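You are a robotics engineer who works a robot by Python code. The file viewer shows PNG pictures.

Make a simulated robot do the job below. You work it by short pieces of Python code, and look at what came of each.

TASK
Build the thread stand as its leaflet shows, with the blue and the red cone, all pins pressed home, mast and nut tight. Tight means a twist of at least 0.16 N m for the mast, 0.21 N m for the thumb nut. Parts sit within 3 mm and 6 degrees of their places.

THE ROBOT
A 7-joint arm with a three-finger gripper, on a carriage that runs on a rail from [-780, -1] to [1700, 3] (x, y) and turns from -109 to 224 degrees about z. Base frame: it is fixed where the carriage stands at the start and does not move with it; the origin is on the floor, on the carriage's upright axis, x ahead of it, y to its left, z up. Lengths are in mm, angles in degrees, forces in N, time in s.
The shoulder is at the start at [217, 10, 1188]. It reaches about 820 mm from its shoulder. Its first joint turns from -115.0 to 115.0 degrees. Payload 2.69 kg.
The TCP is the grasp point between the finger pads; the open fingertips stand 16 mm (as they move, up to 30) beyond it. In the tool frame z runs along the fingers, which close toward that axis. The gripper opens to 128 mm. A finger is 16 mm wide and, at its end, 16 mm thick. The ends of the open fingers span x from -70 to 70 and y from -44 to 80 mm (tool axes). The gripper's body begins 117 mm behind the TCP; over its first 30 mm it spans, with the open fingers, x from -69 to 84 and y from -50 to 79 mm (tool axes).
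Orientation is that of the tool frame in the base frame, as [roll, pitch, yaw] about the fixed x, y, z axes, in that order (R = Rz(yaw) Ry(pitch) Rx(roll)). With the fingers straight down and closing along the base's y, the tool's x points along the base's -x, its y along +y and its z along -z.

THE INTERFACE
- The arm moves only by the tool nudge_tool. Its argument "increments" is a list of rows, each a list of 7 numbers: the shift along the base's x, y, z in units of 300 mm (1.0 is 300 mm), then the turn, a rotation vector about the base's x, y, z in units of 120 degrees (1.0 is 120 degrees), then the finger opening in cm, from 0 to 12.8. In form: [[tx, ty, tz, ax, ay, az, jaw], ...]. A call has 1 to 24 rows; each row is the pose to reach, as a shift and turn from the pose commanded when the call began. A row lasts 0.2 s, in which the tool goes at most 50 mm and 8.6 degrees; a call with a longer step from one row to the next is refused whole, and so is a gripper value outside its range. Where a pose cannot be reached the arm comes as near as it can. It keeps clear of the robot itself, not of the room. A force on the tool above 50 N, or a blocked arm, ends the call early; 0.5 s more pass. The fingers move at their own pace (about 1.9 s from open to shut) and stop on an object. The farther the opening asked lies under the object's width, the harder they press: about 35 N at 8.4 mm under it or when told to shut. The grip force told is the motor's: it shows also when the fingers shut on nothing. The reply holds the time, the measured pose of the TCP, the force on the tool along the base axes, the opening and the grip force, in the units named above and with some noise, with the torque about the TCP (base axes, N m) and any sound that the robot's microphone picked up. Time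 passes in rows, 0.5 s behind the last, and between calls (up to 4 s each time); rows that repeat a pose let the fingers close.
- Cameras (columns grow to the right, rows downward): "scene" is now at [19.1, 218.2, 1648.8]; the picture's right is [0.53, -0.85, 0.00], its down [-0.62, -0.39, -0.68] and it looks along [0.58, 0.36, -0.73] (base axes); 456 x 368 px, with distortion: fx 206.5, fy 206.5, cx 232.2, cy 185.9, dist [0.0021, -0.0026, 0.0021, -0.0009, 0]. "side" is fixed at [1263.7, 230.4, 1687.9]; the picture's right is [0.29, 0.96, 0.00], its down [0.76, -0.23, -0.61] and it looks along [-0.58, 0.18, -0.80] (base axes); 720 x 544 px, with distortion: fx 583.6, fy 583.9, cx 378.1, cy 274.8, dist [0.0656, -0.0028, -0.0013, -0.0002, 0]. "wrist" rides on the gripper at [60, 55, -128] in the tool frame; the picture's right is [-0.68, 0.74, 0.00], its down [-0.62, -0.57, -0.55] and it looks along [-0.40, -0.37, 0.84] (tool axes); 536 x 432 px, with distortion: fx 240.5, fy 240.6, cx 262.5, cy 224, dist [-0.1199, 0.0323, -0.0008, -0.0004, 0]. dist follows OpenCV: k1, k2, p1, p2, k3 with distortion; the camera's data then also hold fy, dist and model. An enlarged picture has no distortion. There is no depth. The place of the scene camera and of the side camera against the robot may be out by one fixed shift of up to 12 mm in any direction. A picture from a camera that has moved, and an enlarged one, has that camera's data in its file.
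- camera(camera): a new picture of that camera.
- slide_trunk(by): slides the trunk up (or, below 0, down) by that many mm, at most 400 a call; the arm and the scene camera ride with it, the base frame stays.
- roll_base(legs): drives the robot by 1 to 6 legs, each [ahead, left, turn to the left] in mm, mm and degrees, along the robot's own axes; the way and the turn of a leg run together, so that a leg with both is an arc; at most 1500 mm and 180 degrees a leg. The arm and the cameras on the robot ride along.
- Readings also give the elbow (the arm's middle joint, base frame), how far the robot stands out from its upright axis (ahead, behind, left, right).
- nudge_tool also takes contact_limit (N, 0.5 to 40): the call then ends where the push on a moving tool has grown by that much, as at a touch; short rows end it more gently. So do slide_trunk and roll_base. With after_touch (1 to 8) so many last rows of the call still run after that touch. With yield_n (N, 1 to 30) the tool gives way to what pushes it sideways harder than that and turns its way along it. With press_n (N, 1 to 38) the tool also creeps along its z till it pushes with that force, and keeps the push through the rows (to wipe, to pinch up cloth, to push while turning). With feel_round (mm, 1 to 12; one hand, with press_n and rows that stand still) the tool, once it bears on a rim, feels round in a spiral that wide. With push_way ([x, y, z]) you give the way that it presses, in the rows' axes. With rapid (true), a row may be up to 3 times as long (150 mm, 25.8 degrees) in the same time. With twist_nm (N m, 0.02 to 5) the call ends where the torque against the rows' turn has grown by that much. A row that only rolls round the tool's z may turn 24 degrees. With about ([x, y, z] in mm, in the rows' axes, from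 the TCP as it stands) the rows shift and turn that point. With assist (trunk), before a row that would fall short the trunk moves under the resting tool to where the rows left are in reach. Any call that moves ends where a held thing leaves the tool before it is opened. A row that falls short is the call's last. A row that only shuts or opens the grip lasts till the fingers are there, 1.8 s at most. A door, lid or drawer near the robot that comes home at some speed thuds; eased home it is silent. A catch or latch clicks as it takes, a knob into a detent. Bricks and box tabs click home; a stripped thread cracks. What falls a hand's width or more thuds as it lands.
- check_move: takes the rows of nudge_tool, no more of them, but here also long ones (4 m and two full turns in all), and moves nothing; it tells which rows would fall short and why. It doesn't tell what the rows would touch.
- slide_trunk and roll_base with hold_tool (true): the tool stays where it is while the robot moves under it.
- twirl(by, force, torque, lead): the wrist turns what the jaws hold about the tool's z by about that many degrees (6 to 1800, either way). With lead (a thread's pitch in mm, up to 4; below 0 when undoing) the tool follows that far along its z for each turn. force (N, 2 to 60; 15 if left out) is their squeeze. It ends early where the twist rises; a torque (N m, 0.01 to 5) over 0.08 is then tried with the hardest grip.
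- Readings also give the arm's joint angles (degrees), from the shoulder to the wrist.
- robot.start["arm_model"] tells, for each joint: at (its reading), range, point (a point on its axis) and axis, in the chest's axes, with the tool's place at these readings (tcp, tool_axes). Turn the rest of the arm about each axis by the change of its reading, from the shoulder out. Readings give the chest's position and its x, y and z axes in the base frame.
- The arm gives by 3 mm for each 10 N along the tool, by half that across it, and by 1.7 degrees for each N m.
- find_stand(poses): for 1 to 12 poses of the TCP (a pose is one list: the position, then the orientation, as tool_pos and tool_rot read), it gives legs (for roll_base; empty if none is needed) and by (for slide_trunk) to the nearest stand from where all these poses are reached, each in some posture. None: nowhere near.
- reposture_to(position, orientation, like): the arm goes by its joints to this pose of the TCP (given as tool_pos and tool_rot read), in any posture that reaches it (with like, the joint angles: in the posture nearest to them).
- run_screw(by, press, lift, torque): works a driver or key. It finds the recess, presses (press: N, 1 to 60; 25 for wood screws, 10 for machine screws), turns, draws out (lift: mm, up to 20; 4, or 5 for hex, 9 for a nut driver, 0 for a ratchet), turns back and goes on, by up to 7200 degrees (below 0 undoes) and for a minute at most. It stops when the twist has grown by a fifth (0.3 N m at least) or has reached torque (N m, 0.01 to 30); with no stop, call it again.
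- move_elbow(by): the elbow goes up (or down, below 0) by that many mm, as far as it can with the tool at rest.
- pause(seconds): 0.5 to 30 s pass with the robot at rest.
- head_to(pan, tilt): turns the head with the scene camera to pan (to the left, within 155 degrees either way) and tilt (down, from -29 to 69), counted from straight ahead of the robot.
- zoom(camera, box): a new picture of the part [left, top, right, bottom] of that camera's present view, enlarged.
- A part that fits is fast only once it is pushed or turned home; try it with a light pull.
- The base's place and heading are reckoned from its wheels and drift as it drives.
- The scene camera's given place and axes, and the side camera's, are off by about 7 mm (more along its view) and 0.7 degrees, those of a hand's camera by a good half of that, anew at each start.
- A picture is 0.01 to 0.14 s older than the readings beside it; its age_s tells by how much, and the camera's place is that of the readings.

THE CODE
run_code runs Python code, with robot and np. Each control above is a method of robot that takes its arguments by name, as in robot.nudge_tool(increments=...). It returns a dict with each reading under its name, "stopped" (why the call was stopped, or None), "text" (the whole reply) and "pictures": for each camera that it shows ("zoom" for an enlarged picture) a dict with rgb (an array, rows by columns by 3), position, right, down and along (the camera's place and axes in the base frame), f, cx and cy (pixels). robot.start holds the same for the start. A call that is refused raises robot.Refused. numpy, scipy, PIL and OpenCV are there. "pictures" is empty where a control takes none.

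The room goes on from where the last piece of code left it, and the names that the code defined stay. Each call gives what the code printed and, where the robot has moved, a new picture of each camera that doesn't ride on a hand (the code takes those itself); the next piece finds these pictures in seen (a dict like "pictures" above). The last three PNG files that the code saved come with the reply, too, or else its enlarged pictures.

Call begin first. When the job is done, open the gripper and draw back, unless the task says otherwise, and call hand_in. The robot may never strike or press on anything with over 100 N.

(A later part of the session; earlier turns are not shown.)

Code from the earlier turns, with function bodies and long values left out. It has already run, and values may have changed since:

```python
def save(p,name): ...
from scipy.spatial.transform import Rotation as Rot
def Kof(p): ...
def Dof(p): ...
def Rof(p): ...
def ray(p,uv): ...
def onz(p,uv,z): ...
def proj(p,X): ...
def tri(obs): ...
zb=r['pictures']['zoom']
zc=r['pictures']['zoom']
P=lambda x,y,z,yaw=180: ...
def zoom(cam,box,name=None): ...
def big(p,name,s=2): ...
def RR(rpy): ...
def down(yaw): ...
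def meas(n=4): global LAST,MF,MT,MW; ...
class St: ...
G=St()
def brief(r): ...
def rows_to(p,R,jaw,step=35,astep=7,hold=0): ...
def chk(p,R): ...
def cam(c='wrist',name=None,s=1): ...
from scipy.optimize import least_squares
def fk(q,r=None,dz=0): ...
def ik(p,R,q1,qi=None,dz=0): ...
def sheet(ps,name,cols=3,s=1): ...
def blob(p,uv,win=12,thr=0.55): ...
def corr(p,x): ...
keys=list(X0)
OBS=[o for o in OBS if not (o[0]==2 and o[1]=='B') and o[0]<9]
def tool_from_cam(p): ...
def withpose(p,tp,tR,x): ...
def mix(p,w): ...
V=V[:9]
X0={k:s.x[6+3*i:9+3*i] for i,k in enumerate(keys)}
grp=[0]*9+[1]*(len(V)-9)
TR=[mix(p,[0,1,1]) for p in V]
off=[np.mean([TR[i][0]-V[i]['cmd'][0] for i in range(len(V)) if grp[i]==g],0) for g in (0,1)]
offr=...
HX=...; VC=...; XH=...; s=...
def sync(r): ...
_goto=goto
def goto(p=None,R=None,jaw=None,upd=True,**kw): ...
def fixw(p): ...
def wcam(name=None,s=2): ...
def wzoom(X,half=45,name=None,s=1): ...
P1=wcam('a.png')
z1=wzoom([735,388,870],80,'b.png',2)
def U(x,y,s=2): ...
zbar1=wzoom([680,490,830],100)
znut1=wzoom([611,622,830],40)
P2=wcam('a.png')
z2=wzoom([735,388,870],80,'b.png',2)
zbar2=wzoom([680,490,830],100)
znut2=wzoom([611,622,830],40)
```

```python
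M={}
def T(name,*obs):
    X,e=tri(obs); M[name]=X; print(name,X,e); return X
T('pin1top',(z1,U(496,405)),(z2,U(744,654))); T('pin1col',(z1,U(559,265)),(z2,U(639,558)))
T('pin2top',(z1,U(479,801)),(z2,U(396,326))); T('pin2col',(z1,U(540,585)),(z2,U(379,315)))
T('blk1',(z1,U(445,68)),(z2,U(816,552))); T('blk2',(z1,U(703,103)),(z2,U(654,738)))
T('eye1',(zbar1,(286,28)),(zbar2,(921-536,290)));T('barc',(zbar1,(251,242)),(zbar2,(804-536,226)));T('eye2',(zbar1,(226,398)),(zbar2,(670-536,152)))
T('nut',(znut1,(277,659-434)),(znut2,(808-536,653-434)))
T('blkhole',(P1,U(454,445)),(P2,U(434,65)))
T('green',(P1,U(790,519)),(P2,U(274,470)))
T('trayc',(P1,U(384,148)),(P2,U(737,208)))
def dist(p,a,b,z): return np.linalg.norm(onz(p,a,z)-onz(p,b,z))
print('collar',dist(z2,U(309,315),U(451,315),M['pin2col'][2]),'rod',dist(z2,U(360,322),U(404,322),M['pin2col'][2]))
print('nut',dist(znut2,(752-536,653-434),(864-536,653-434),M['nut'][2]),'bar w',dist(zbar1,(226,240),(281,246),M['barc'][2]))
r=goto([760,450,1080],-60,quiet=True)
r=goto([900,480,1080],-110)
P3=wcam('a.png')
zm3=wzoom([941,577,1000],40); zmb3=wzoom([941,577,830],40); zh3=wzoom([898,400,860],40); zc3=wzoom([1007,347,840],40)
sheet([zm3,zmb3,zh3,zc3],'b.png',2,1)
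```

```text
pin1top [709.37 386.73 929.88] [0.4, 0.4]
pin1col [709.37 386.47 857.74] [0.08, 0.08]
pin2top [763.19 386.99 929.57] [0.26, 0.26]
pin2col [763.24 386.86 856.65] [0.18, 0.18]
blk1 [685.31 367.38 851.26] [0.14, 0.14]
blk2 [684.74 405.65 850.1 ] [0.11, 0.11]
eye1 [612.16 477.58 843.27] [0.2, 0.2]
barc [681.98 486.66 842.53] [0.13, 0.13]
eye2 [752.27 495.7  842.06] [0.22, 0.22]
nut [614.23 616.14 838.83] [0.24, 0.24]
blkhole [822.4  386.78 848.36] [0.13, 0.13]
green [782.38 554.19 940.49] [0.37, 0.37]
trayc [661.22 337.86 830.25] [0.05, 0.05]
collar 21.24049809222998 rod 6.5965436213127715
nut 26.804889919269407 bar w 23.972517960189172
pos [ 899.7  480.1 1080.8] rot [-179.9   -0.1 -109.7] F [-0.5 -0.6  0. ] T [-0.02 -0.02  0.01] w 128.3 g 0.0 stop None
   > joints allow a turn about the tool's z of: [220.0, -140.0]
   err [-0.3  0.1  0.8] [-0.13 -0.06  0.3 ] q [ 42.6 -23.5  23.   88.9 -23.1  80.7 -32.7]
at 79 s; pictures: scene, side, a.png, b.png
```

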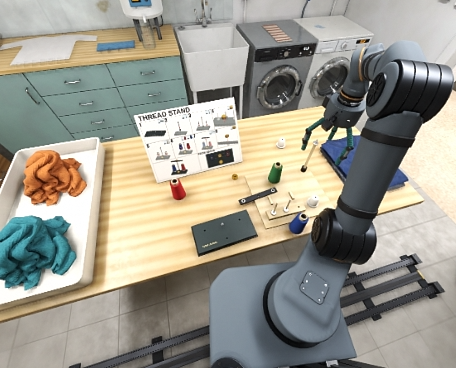

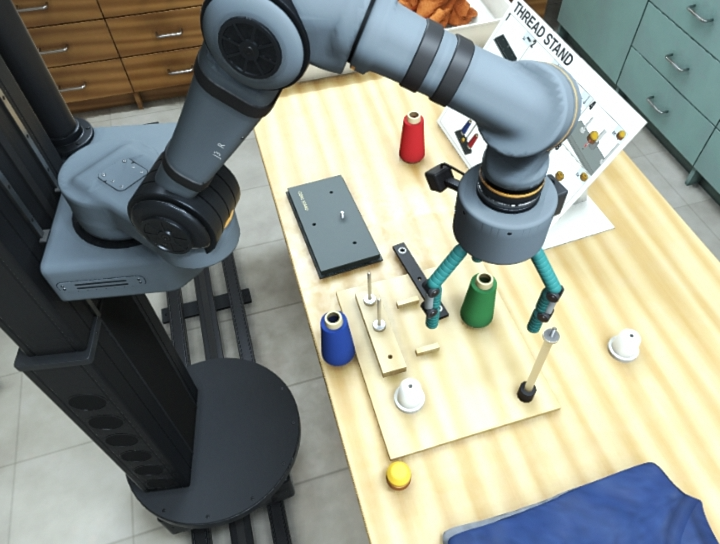

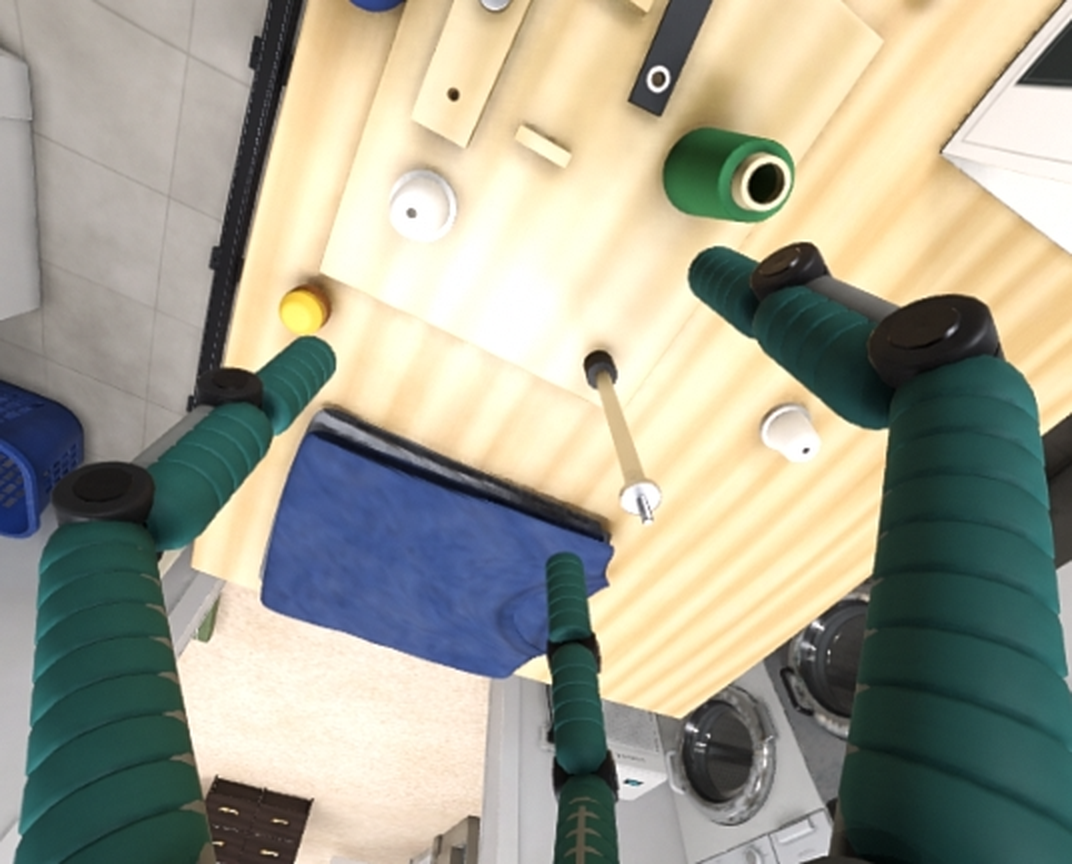

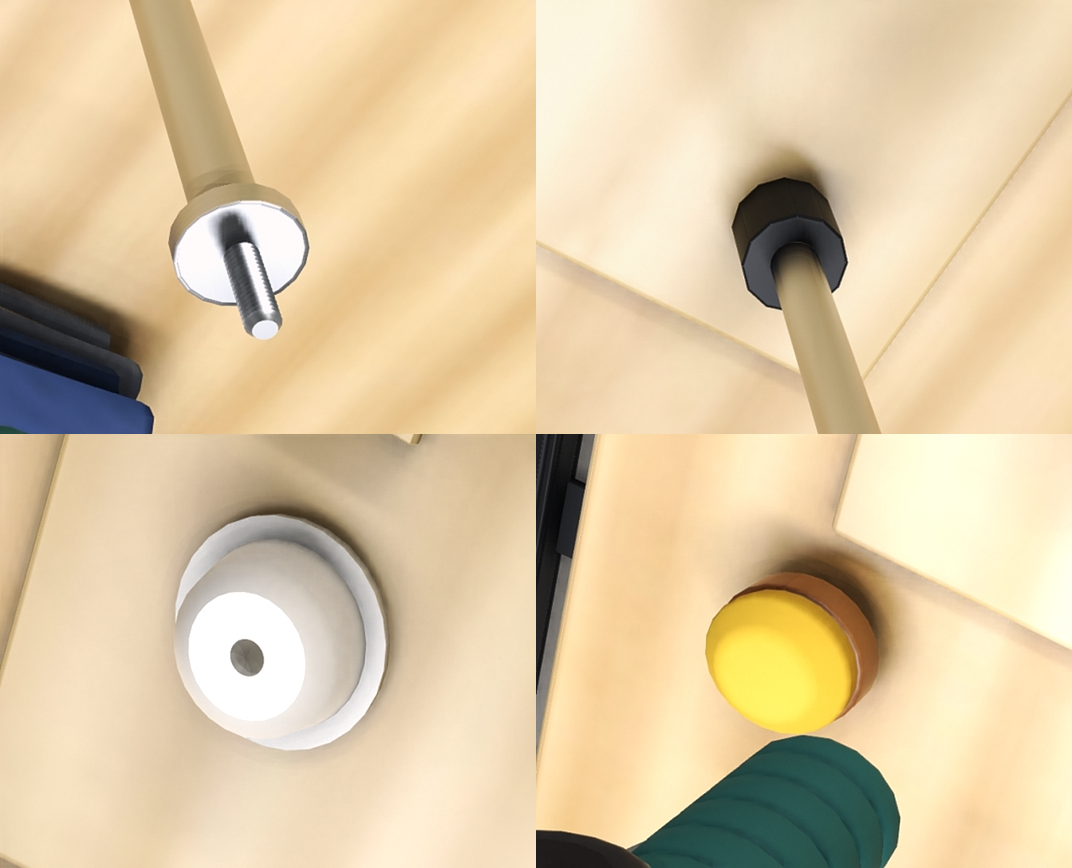

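```python
zg3=wzoom([909,776,860],40)
r=goto([930,520,1080],30)
P4=wcam('a.png')
zm4=wzoom([941,577,1010],40); zmb4=wzoom([941,577,830],40); zh4=wzoom([898,400,860],40); zc4=wzoom([1007,347,840],40); zg4=wzoom([909,776,860],40)
sheet([zm4,zmb4,zh4,zc4,zg3,zg4],'b.png',2,1)
```

```text
pos [ 928.7  518.5 1079.6] rot [179.9   0.1  27.9] F [-1.   0.5  0.2] T [ 0.04 -0.02  0.01] w 128.3 g 0.0 stop None
   > joints allow a turn about the tool's z of: [360.0, 0.0]
   err [-1.3 -1.5 -0.4] [-0.14  0.04 -2.1 ] q [  59.6  -44.7   40.1   59.4  -29.2   96.7 -172.5]
at 84 s; pictures: scene, side, a.png, b.png
```

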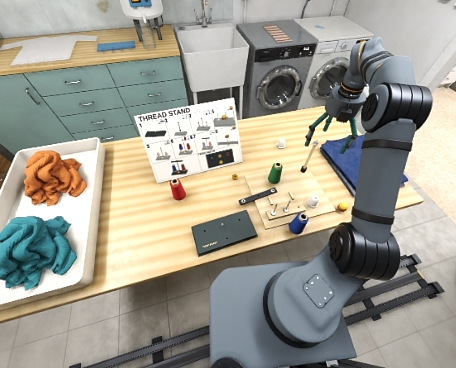

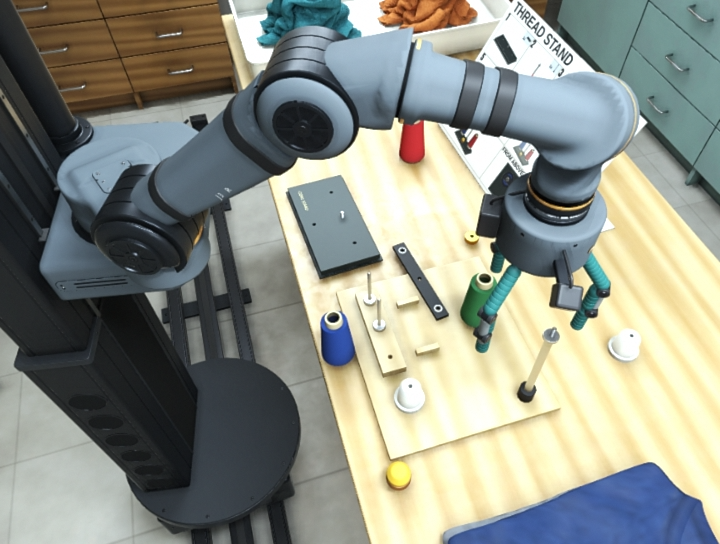

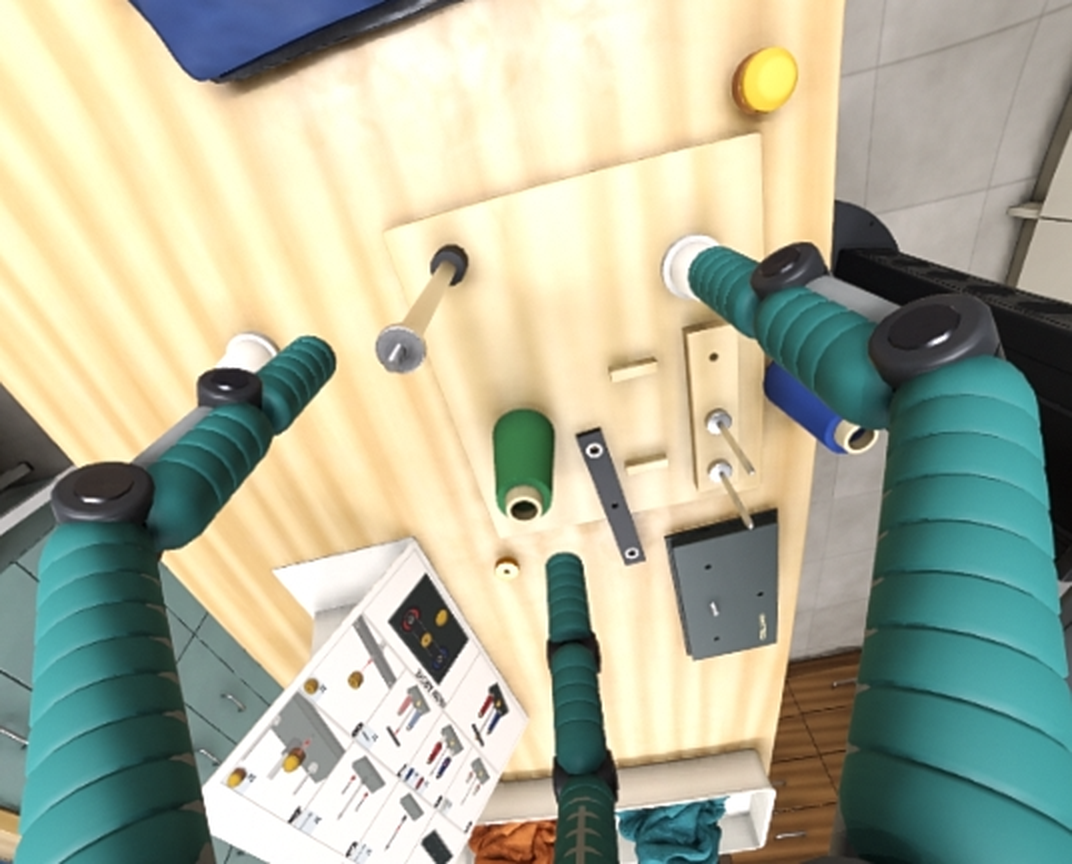

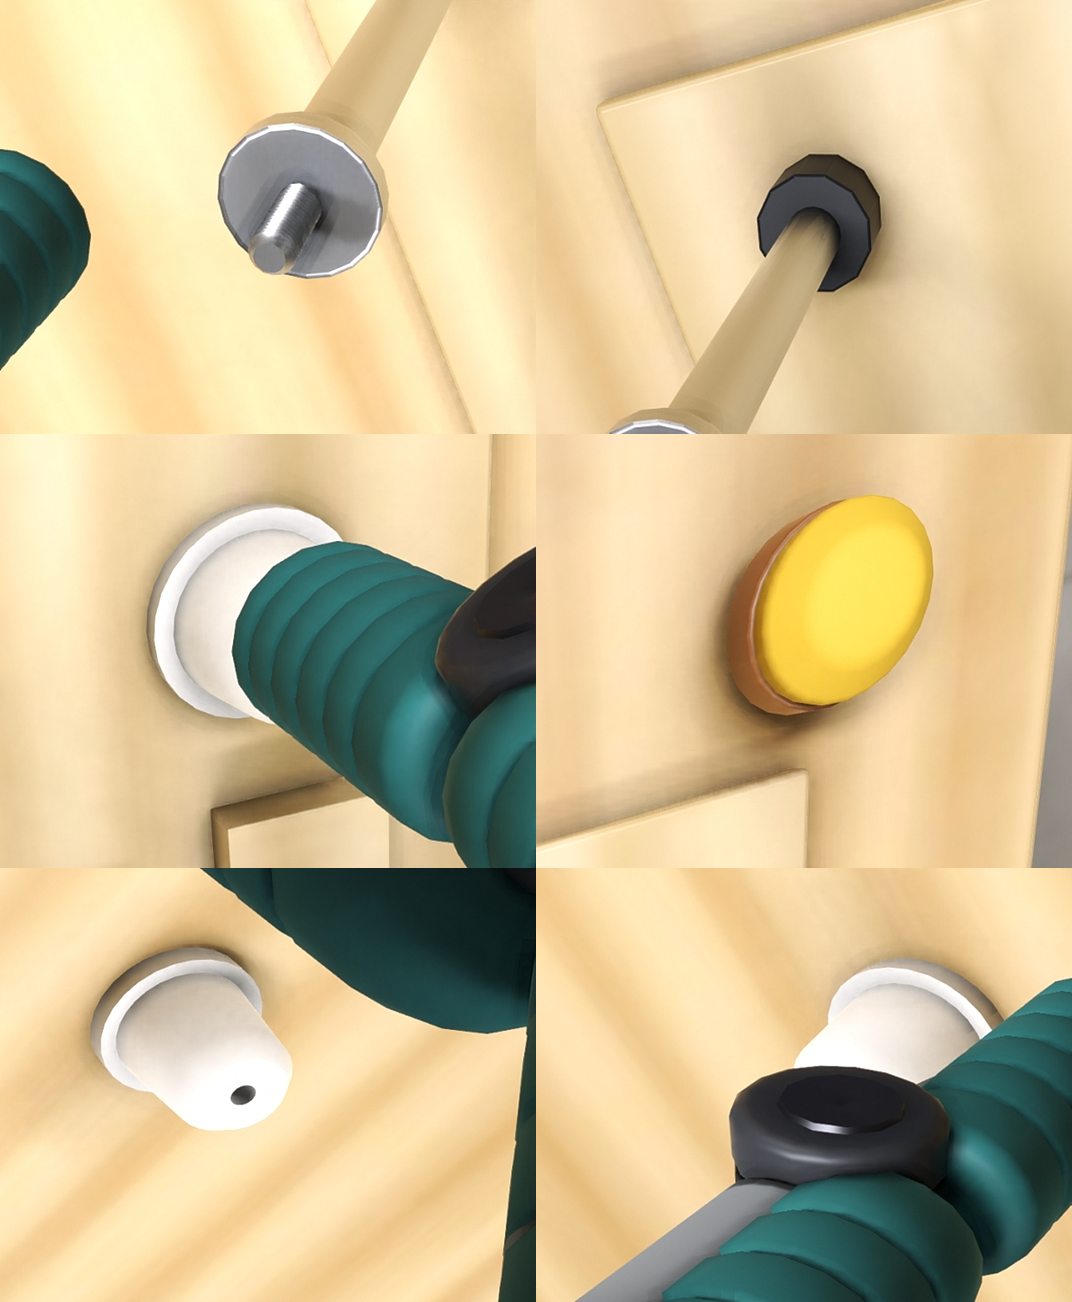

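```python
sync(G.last)
r=goto([930,500,1080],-10,quiet=True); print(G.log[-1][1:])
r=goto([950,480,1080],-10,quiet=True); print(G.log[-1][1:])
r=goto([950,480,1075],-5,quiet=True); print(G.log[-1][1:])
r=goto([950,470,1070],-5)
P4=wcam('a.png')
zm4=wzoom([941,577,1010],40); zmb4=wzoom([941,577,830],40); zh4=wzoom([898,400,860],40); zc4=wzoom([1007,347,840],40); zg4=wzoom([909,776,860],40)
sheet([zm4,zmb4,zh4,zc4,zg3,zg4],'b.png',2,1)
```

```text
(array([-0.9,  0.3, -0.3]), array([ 0.06, -0.21,  0.1 ]))
(array([-0.9,  0.6,  0.6]), array([ 0.06, -0.21,  0.3 ]))
(array([ 0.5, -0.7, -0.1]), array([ 0.07, -0.31,  0.2 ]))
pos [ 950.5  469.6 1070.6] rot [-179.9   -0.3   -4.9] F [ 0.5  0.  -0.2] T [0.01 0.01 0.01] w 128.3 g 0.0 stop None
   > joints allow a turn about the tool's z of: [310.0, -30.0]
   err [ 0.5 -0.4  0.6] [ 0.07 -0.31  0.1 ] q [  69.4  -51.7   36.1   69.   -26.3   89.  -139.2]
at 88 s; pictures: scene, side, a.png, b.png
```

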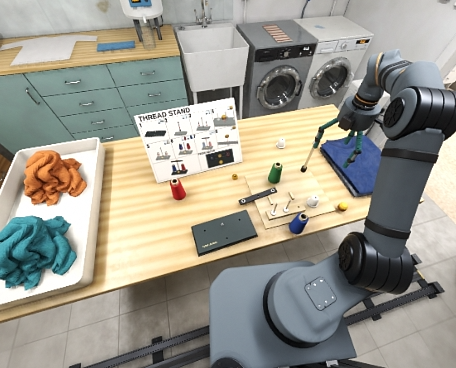

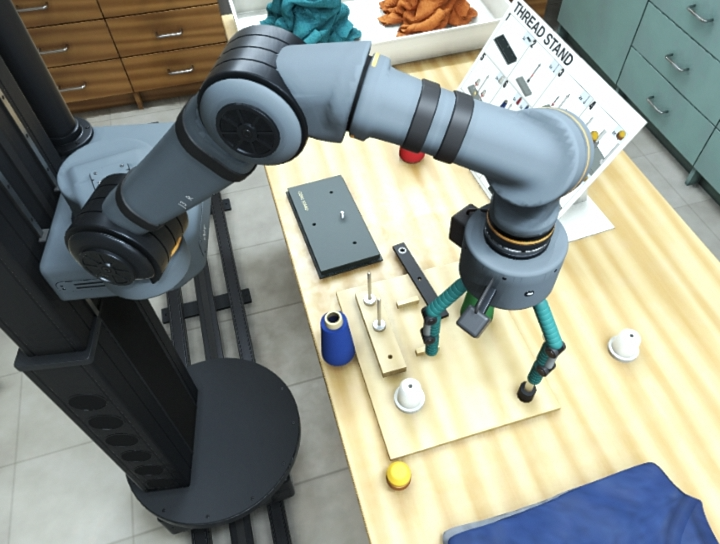

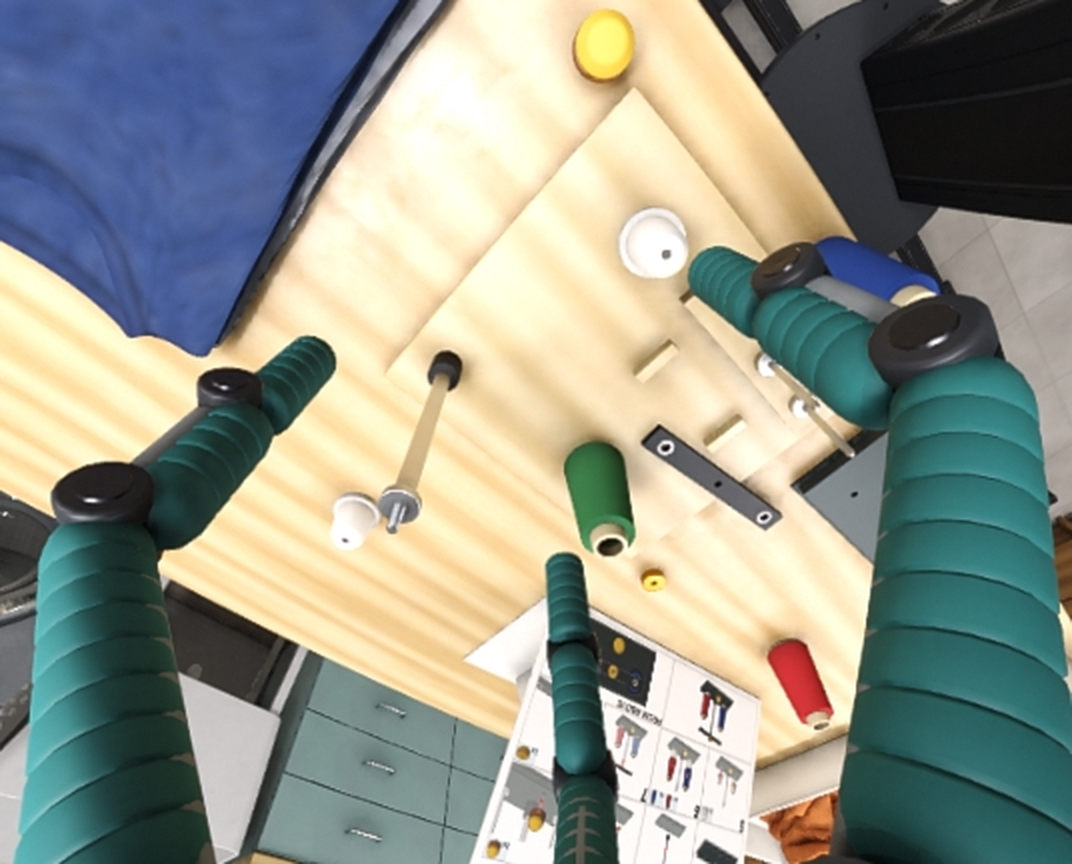

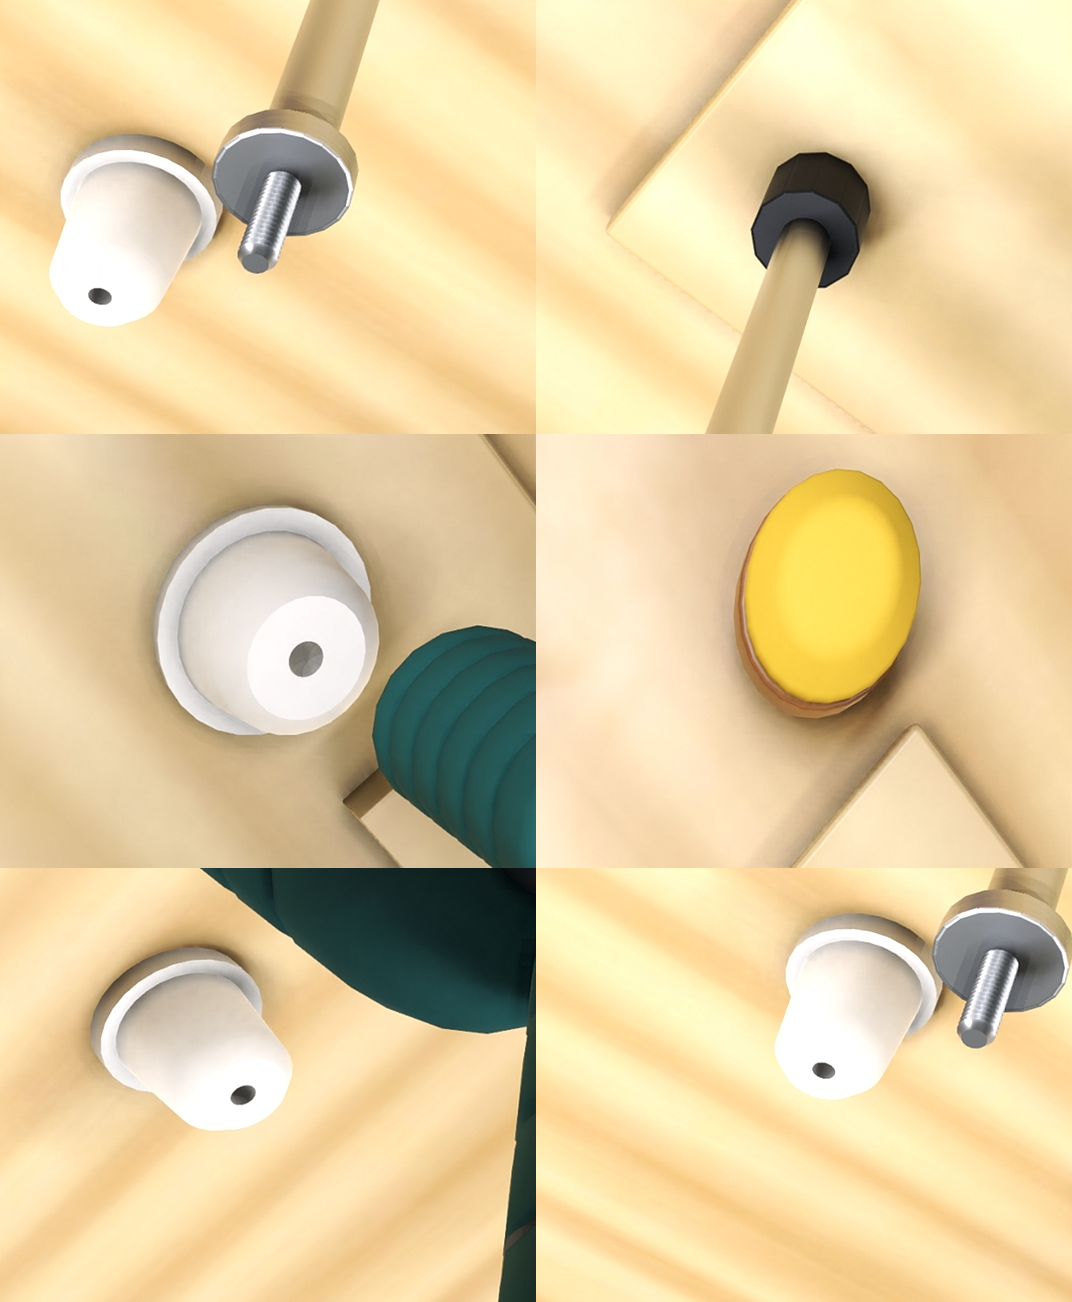

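```python
T('mtop',(zm3,(265,330)),(zm4,(257,263)))
T('mcol',(zm3,(240,253)),(zm4,(283,182)))
T('mhub',(zmb3,(795-536,262)),(zmb4,(805-536,240)))
T('h1',(zh3,(247,657-434)),(zh4,(306,659-434)))
T('h2',(zg3,(243,1094-868)),(zg4,(823-536,1070-868)))
T('trayc2',(zc3,(836-536,526-434)),(zc4,(915-536,727-434)))
T('cush',(zc3,(776-536,664-434)),(zc4,(836-536,578-434)))
print('collar d',dist(zm4,(214,172),(353,192),M['mcol'][2]),'hub',dist(zmb4,(751-536,232),(860-536,250),M['mhub'][2]),'stud',dist(zm4,(266,178),(300,186),M['mcol'][2]), 'rod',dist(zmb4,(783-536,232),(829-536,245),M['mhub'][2]))
print('holder top d',dist(zh4,(247,668-434),(365,650-434),M['h1'][2]),'hole',dist(zh4,(289,661-434),(323,657-434),M['h1'][2]))
r=goto([760,450,1090],-60,quiet=True)
r=goto([620,560,1130],-90)
def szoom(X,half=60,name=None,s=1,c='side'):
    base=SB if c=='side' else robot.camera(camera='scene')['pictures']['scene']
    H,Wd=base['rgb'].shape[:2]
    uv=proj(corr(base,SX) if c=='side' else base,X)[0]; hx,hy=half,half*H/Wd
    u=np.clip(uv[0],hx,Wd-hx); v=np.clip(uv[1],hy,H-hy)
    q=zoom(c,[u-hx,v-hy,u+hx,v+hy])
    if c=='side': q=corr(q,SX)
    if name: big(q,name,s)
    return q
SB=robot.start['pictures']['side']; SX=np.zeros(6)
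s1=szoom([930,585,920],70,'a.png'); s2=szoom([940,385,850],70,'b.png'); s3=szoom([895,784,850],60,'c.png')
```

```text
mtop [ 943.54  571.23 1028.46] [0.54, 0.54]
mcol [ 943.58  571.4  1010.05] [0.46, 0.46]
mhub [942.92 571.68 854.91] [1.25, 1.25]
h1 [896.9  395.57 877.73] [1.3, 1.3]
h2 [911.02 763.93 868.65] [1.71, 1.71]
trayc2 [977.34 338.95 828.  ] [1.55, 1.55]
cush [1008.3   339.69  849.33] [1.87, 1.87]
collar d 21.429183855645718 hub 25.680430480422476 stud 5.311913717517911 rod 11.040574900544772
holder top d 23.820682362090928 hole 6.871882247363422
pos [ 622.5  559.9 1130.2] rot [-179.8    0.1  -90.2] F [0.5 0.6 0.3] T [-0.02  0.02  0.01] w 128.3 g 0.0 stop None
   > joints allow a turn about the tool's z of: [220.0, -150.0]
   err [ 2.5 -0.1  0.2] [ 0.1 -0.2 -0.2] q [ 42.1 -65.8  31.6  62.2 -32.9 104.1 -19.1]
at 92 s; pictures: scene, side, a.png, b.png, c.png
```

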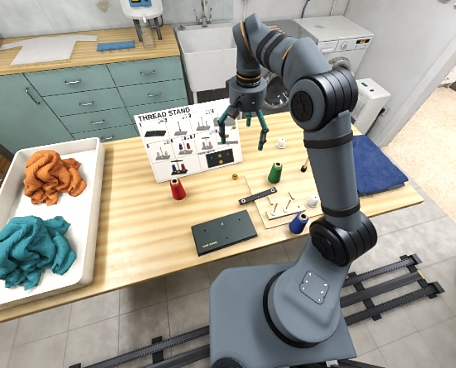

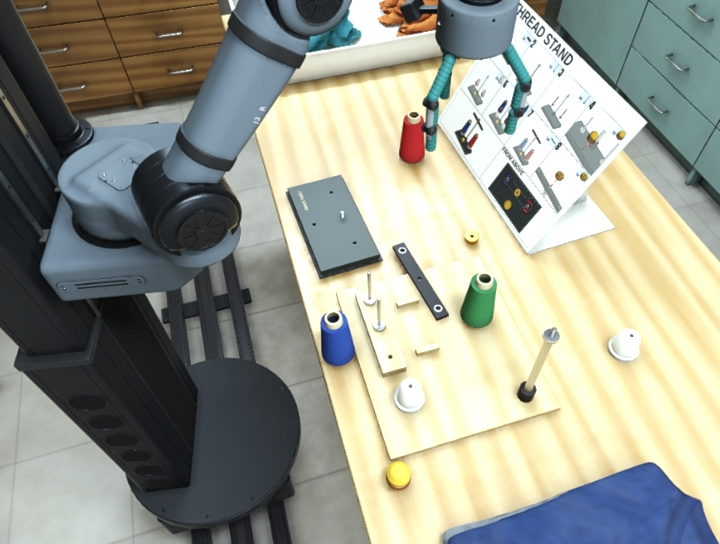

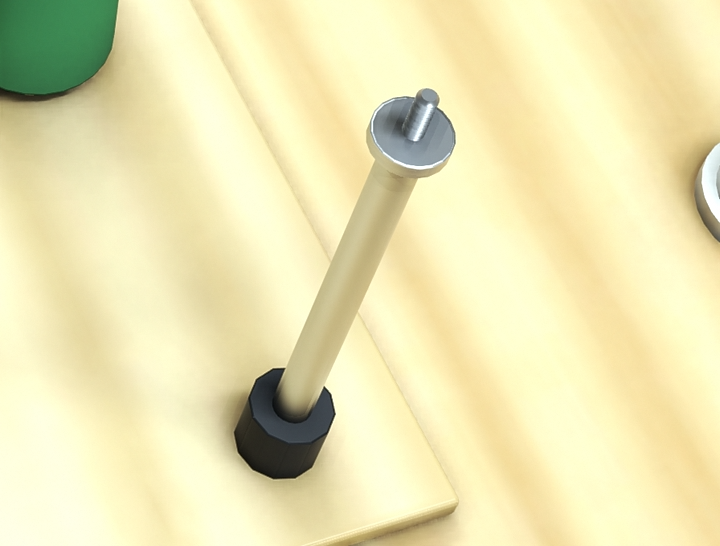

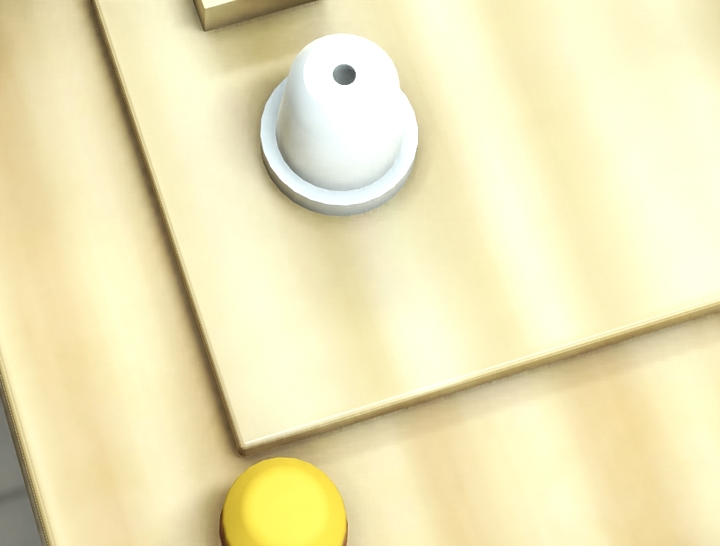

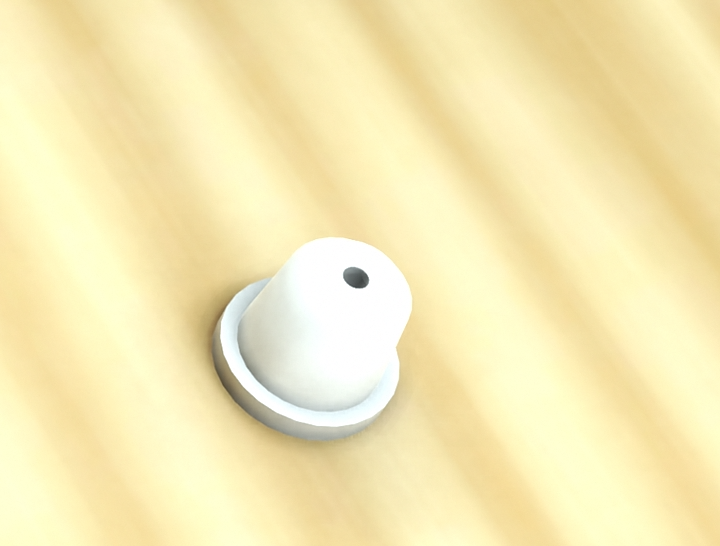

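```python
M.update(XH)
SO=[(zb,(319,123),'A'),(zb,(425,353),'B'),(zb,(241,269),'C'),(zc,(352,58),'eye1'),(zc,(401,139),'barc'),(zc,(455,225),'eye2'),(zc,(552,17),'nut'),(zc,(589,140),'green'),(zc,(317,365),'blkhole'),
(zc,(257,124),'pin1top'),(zc,(286,200),'pin2top'),(s1,(427,95),'mtop'),(s1,(412,132),'mcol'),(s2,(344,74),'h1'),(s3,(355,277),'h2'),(s2,(243,447),'trayc2')]
def res(x): return np.ravel([ (proj(corr(p,x),M[k])[0]-uv)*np.linalg.norm(M[k]-p['position'])/p['f'] for p,uv,k in SO])
s=least_squares(res,np.zeros(6),loss='soft_l1',f_scale=0.5); SX=s.x; print(SX); print(dict(zip([o[2] for o in SO],s.fun.reshape(-1,2))))
zbC=corr(zb,SX); zcC=corr(zc,SX); s1C=corr(s1,SX); s2C=corr(s2,SX); s3C=corr(s3,SX)
T('h1',(zh3,(247,657-434)),(zh4,(306,659-434)),(s2C,(344,74)))
T('h2',(zg3,(243,1094-868)),(zg4,(823-536,1070-868)),(s3C,(355,277)))
T('mtop',(zm3,(265,330)),(zm4,(257,263)),(s1C,(427,95)))
T('mhub',(zmb3,(795-536,262)),(zmb4,(805-536,240)),(s1C,(292,406)))
print('stud top',tri([(zbC,(370,215))]+[(VC[i],blobw) for i,blobw in []]+[(dict(position=np.r_[(M['A']+M['B'])[:2]/2,2000.],right=[1,0,0],down=[0,-1,0],along=[0,0,-1],f=100,cx=0,cy=0),(0,0))]))
sheet([szoom(M['cush'],40),szoom([777,308,890],55),szoom([349,586,890],55),szoom([496,394,845],25)],'a.png',2,1)
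```

```text
[ 5.12  8.32  3.27  0.13 -0.2   0.16]
{'A': array([0.44, 1.03]), 'B': array([0.26, 0.61]), 'C': array([0.48, 0.83]), 'eye1': array([-0.38, -0.31]), 'barc': array([-0.3 , -1.29]), 'eye2': array([-0.85, -1.35]), 'nut': array([-1.02, -0.23]), 'green': array([-1.63, -0.44]), 'blkhole': array([-0.19, -1.58]), 'pin1top': array([ 0.15, -1.16]), 'pin2top': array([-0.16, -1.77]), 'mtop': array([0.32, 0.73]), 'mcol': array([0.04, 1.06]), 'h1': array([0.69, 0.18]), 'h2': array([0.23, 0.46]), 'trayc2': array([0.27, 0.81])}
h1 [896.76 395.37 877.67] [1.52, 1.1, 0.46]
h2 [910.93 763.59 869.07] [1.67, 1.77, 0.21]
mtop [ 943.32  570.97 1028.89] [0.49, 0.68, 0.35]
mhub [942.85 571.51 855.22] [1.29, 1.22, 0.11]
stud top (array([496.16, 393.64, 854.03]), [0.15, 0.15])
at 92 s; pictures: a.png
```

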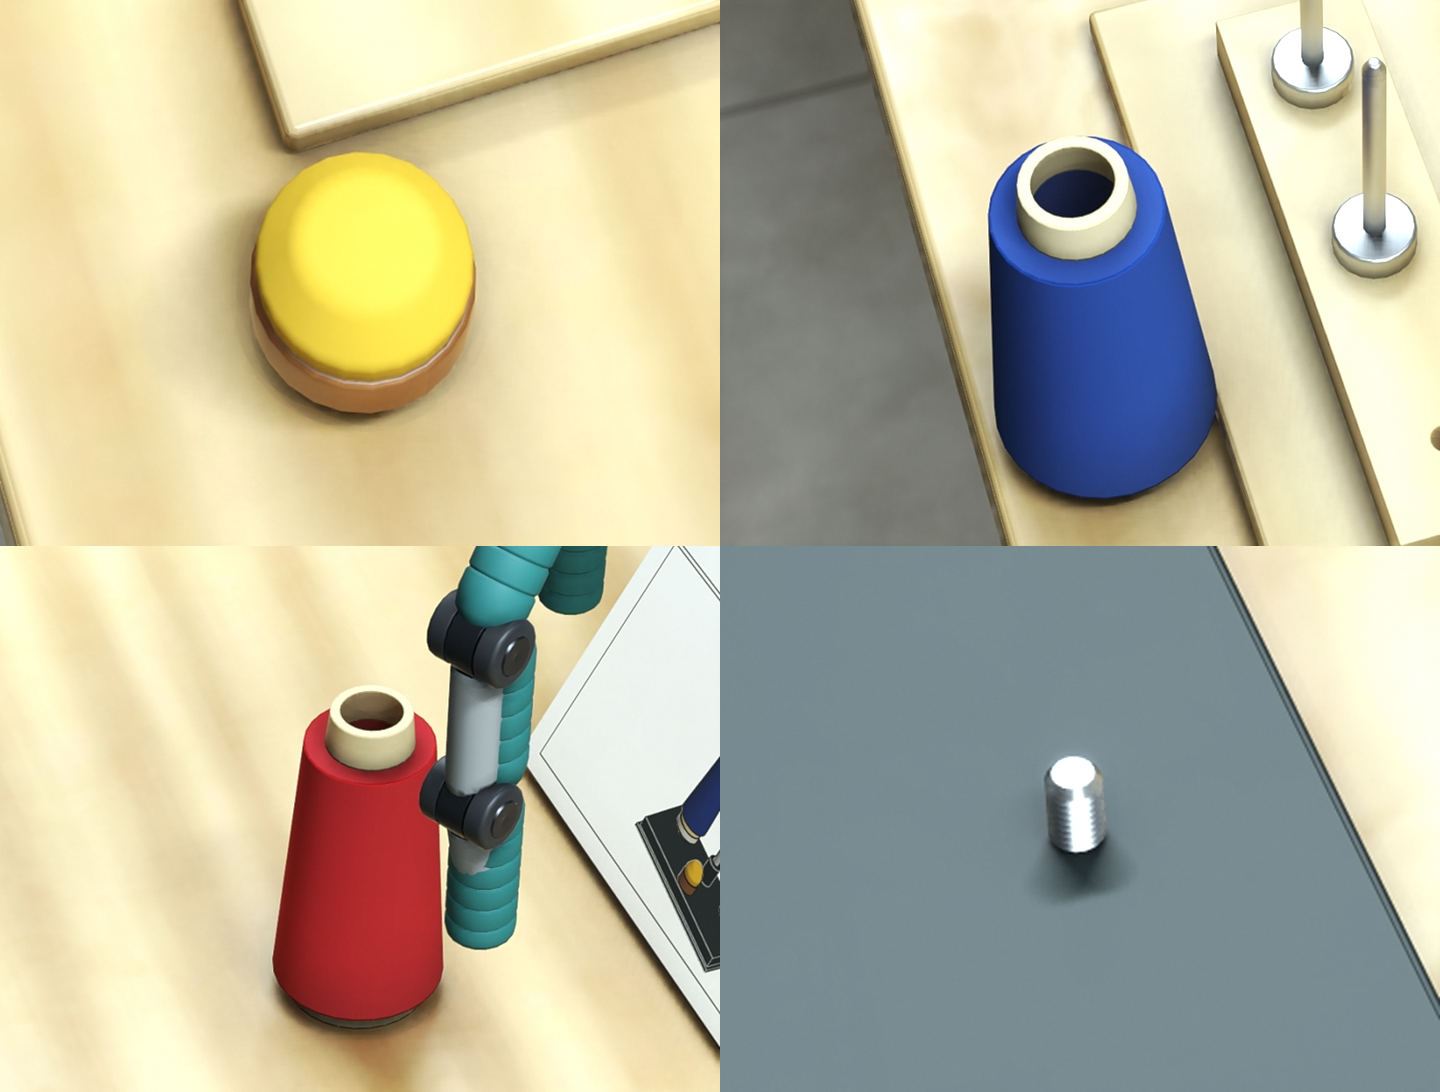

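```python
def grip(w_cm,rows=1,quiet=False):
    G.jaw=w_cm
    r=robot.nudge_tool(increments=[[0,0,0,0,0,0,float(w_cm)]]*rows); G.last=r
    if r['stopped']: sync(r)
    if not quiet: brief(r)
    return r
r=goto([500,530,1000],-75,quiet=True)
ims=[];ws=[]
for w in (6.0,2.2,1.1,0):
    grip(w,2); ims.append(szoom(G.p+[0,0,45],75)); ws.append(wcam())
sheet(ims,'a.png',2,1); sheet(ws,'b.png',2,1.3)
```

```text
pos [498.4 531.  999.8] rot [179.9  -0.2 -75. ] F [-0.9 -0.3 -0.7] T [ 0.01  0.02 -0.01] w 59.6 g 0.0 stop None
   > mean force: [0.06, 0.32, 0.05]
   > joints allow a turn about the tool's z of: [180.0, -160.0]
pos [498.8 531.4 999.6] rot [179.9  -0.2 -75. ] F [-0.6  0.1 -0.8] T [0.02 0.   0.04] w 22.0 g 0.1 stop None
   > mean force: [-0.1, -0.16, -0.08]
   > joints allow a turn about the tool's z of: [180.0, -160.0]
pos [498.8 531.4 999.6] rot [179.9  -0.2 -75. ] F [-0.1 -1.1 -0.4] T [0.01 0.01 0.  ] w 11.3 g 0.0 stop None
   > mean force: [-0.15, 0.21, -0.17]
   > joints allow a turn about the tool's z of: [180.0, -160.0]
pos [498.8 531.4 999.6] rot [179.9  -0.2 -75. ] F [ 0.1  0.1 -0.5] T [-0.02 -0.02  0.  ] w 2.1 g 31.6 stop None
   > mean force: [-0.24, -0.06, 0.06]
   > joints allow a turn about the tool's z of: [180.0, -160.0]
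at 98 s; pictures: scene, side, a.png, b.png
```

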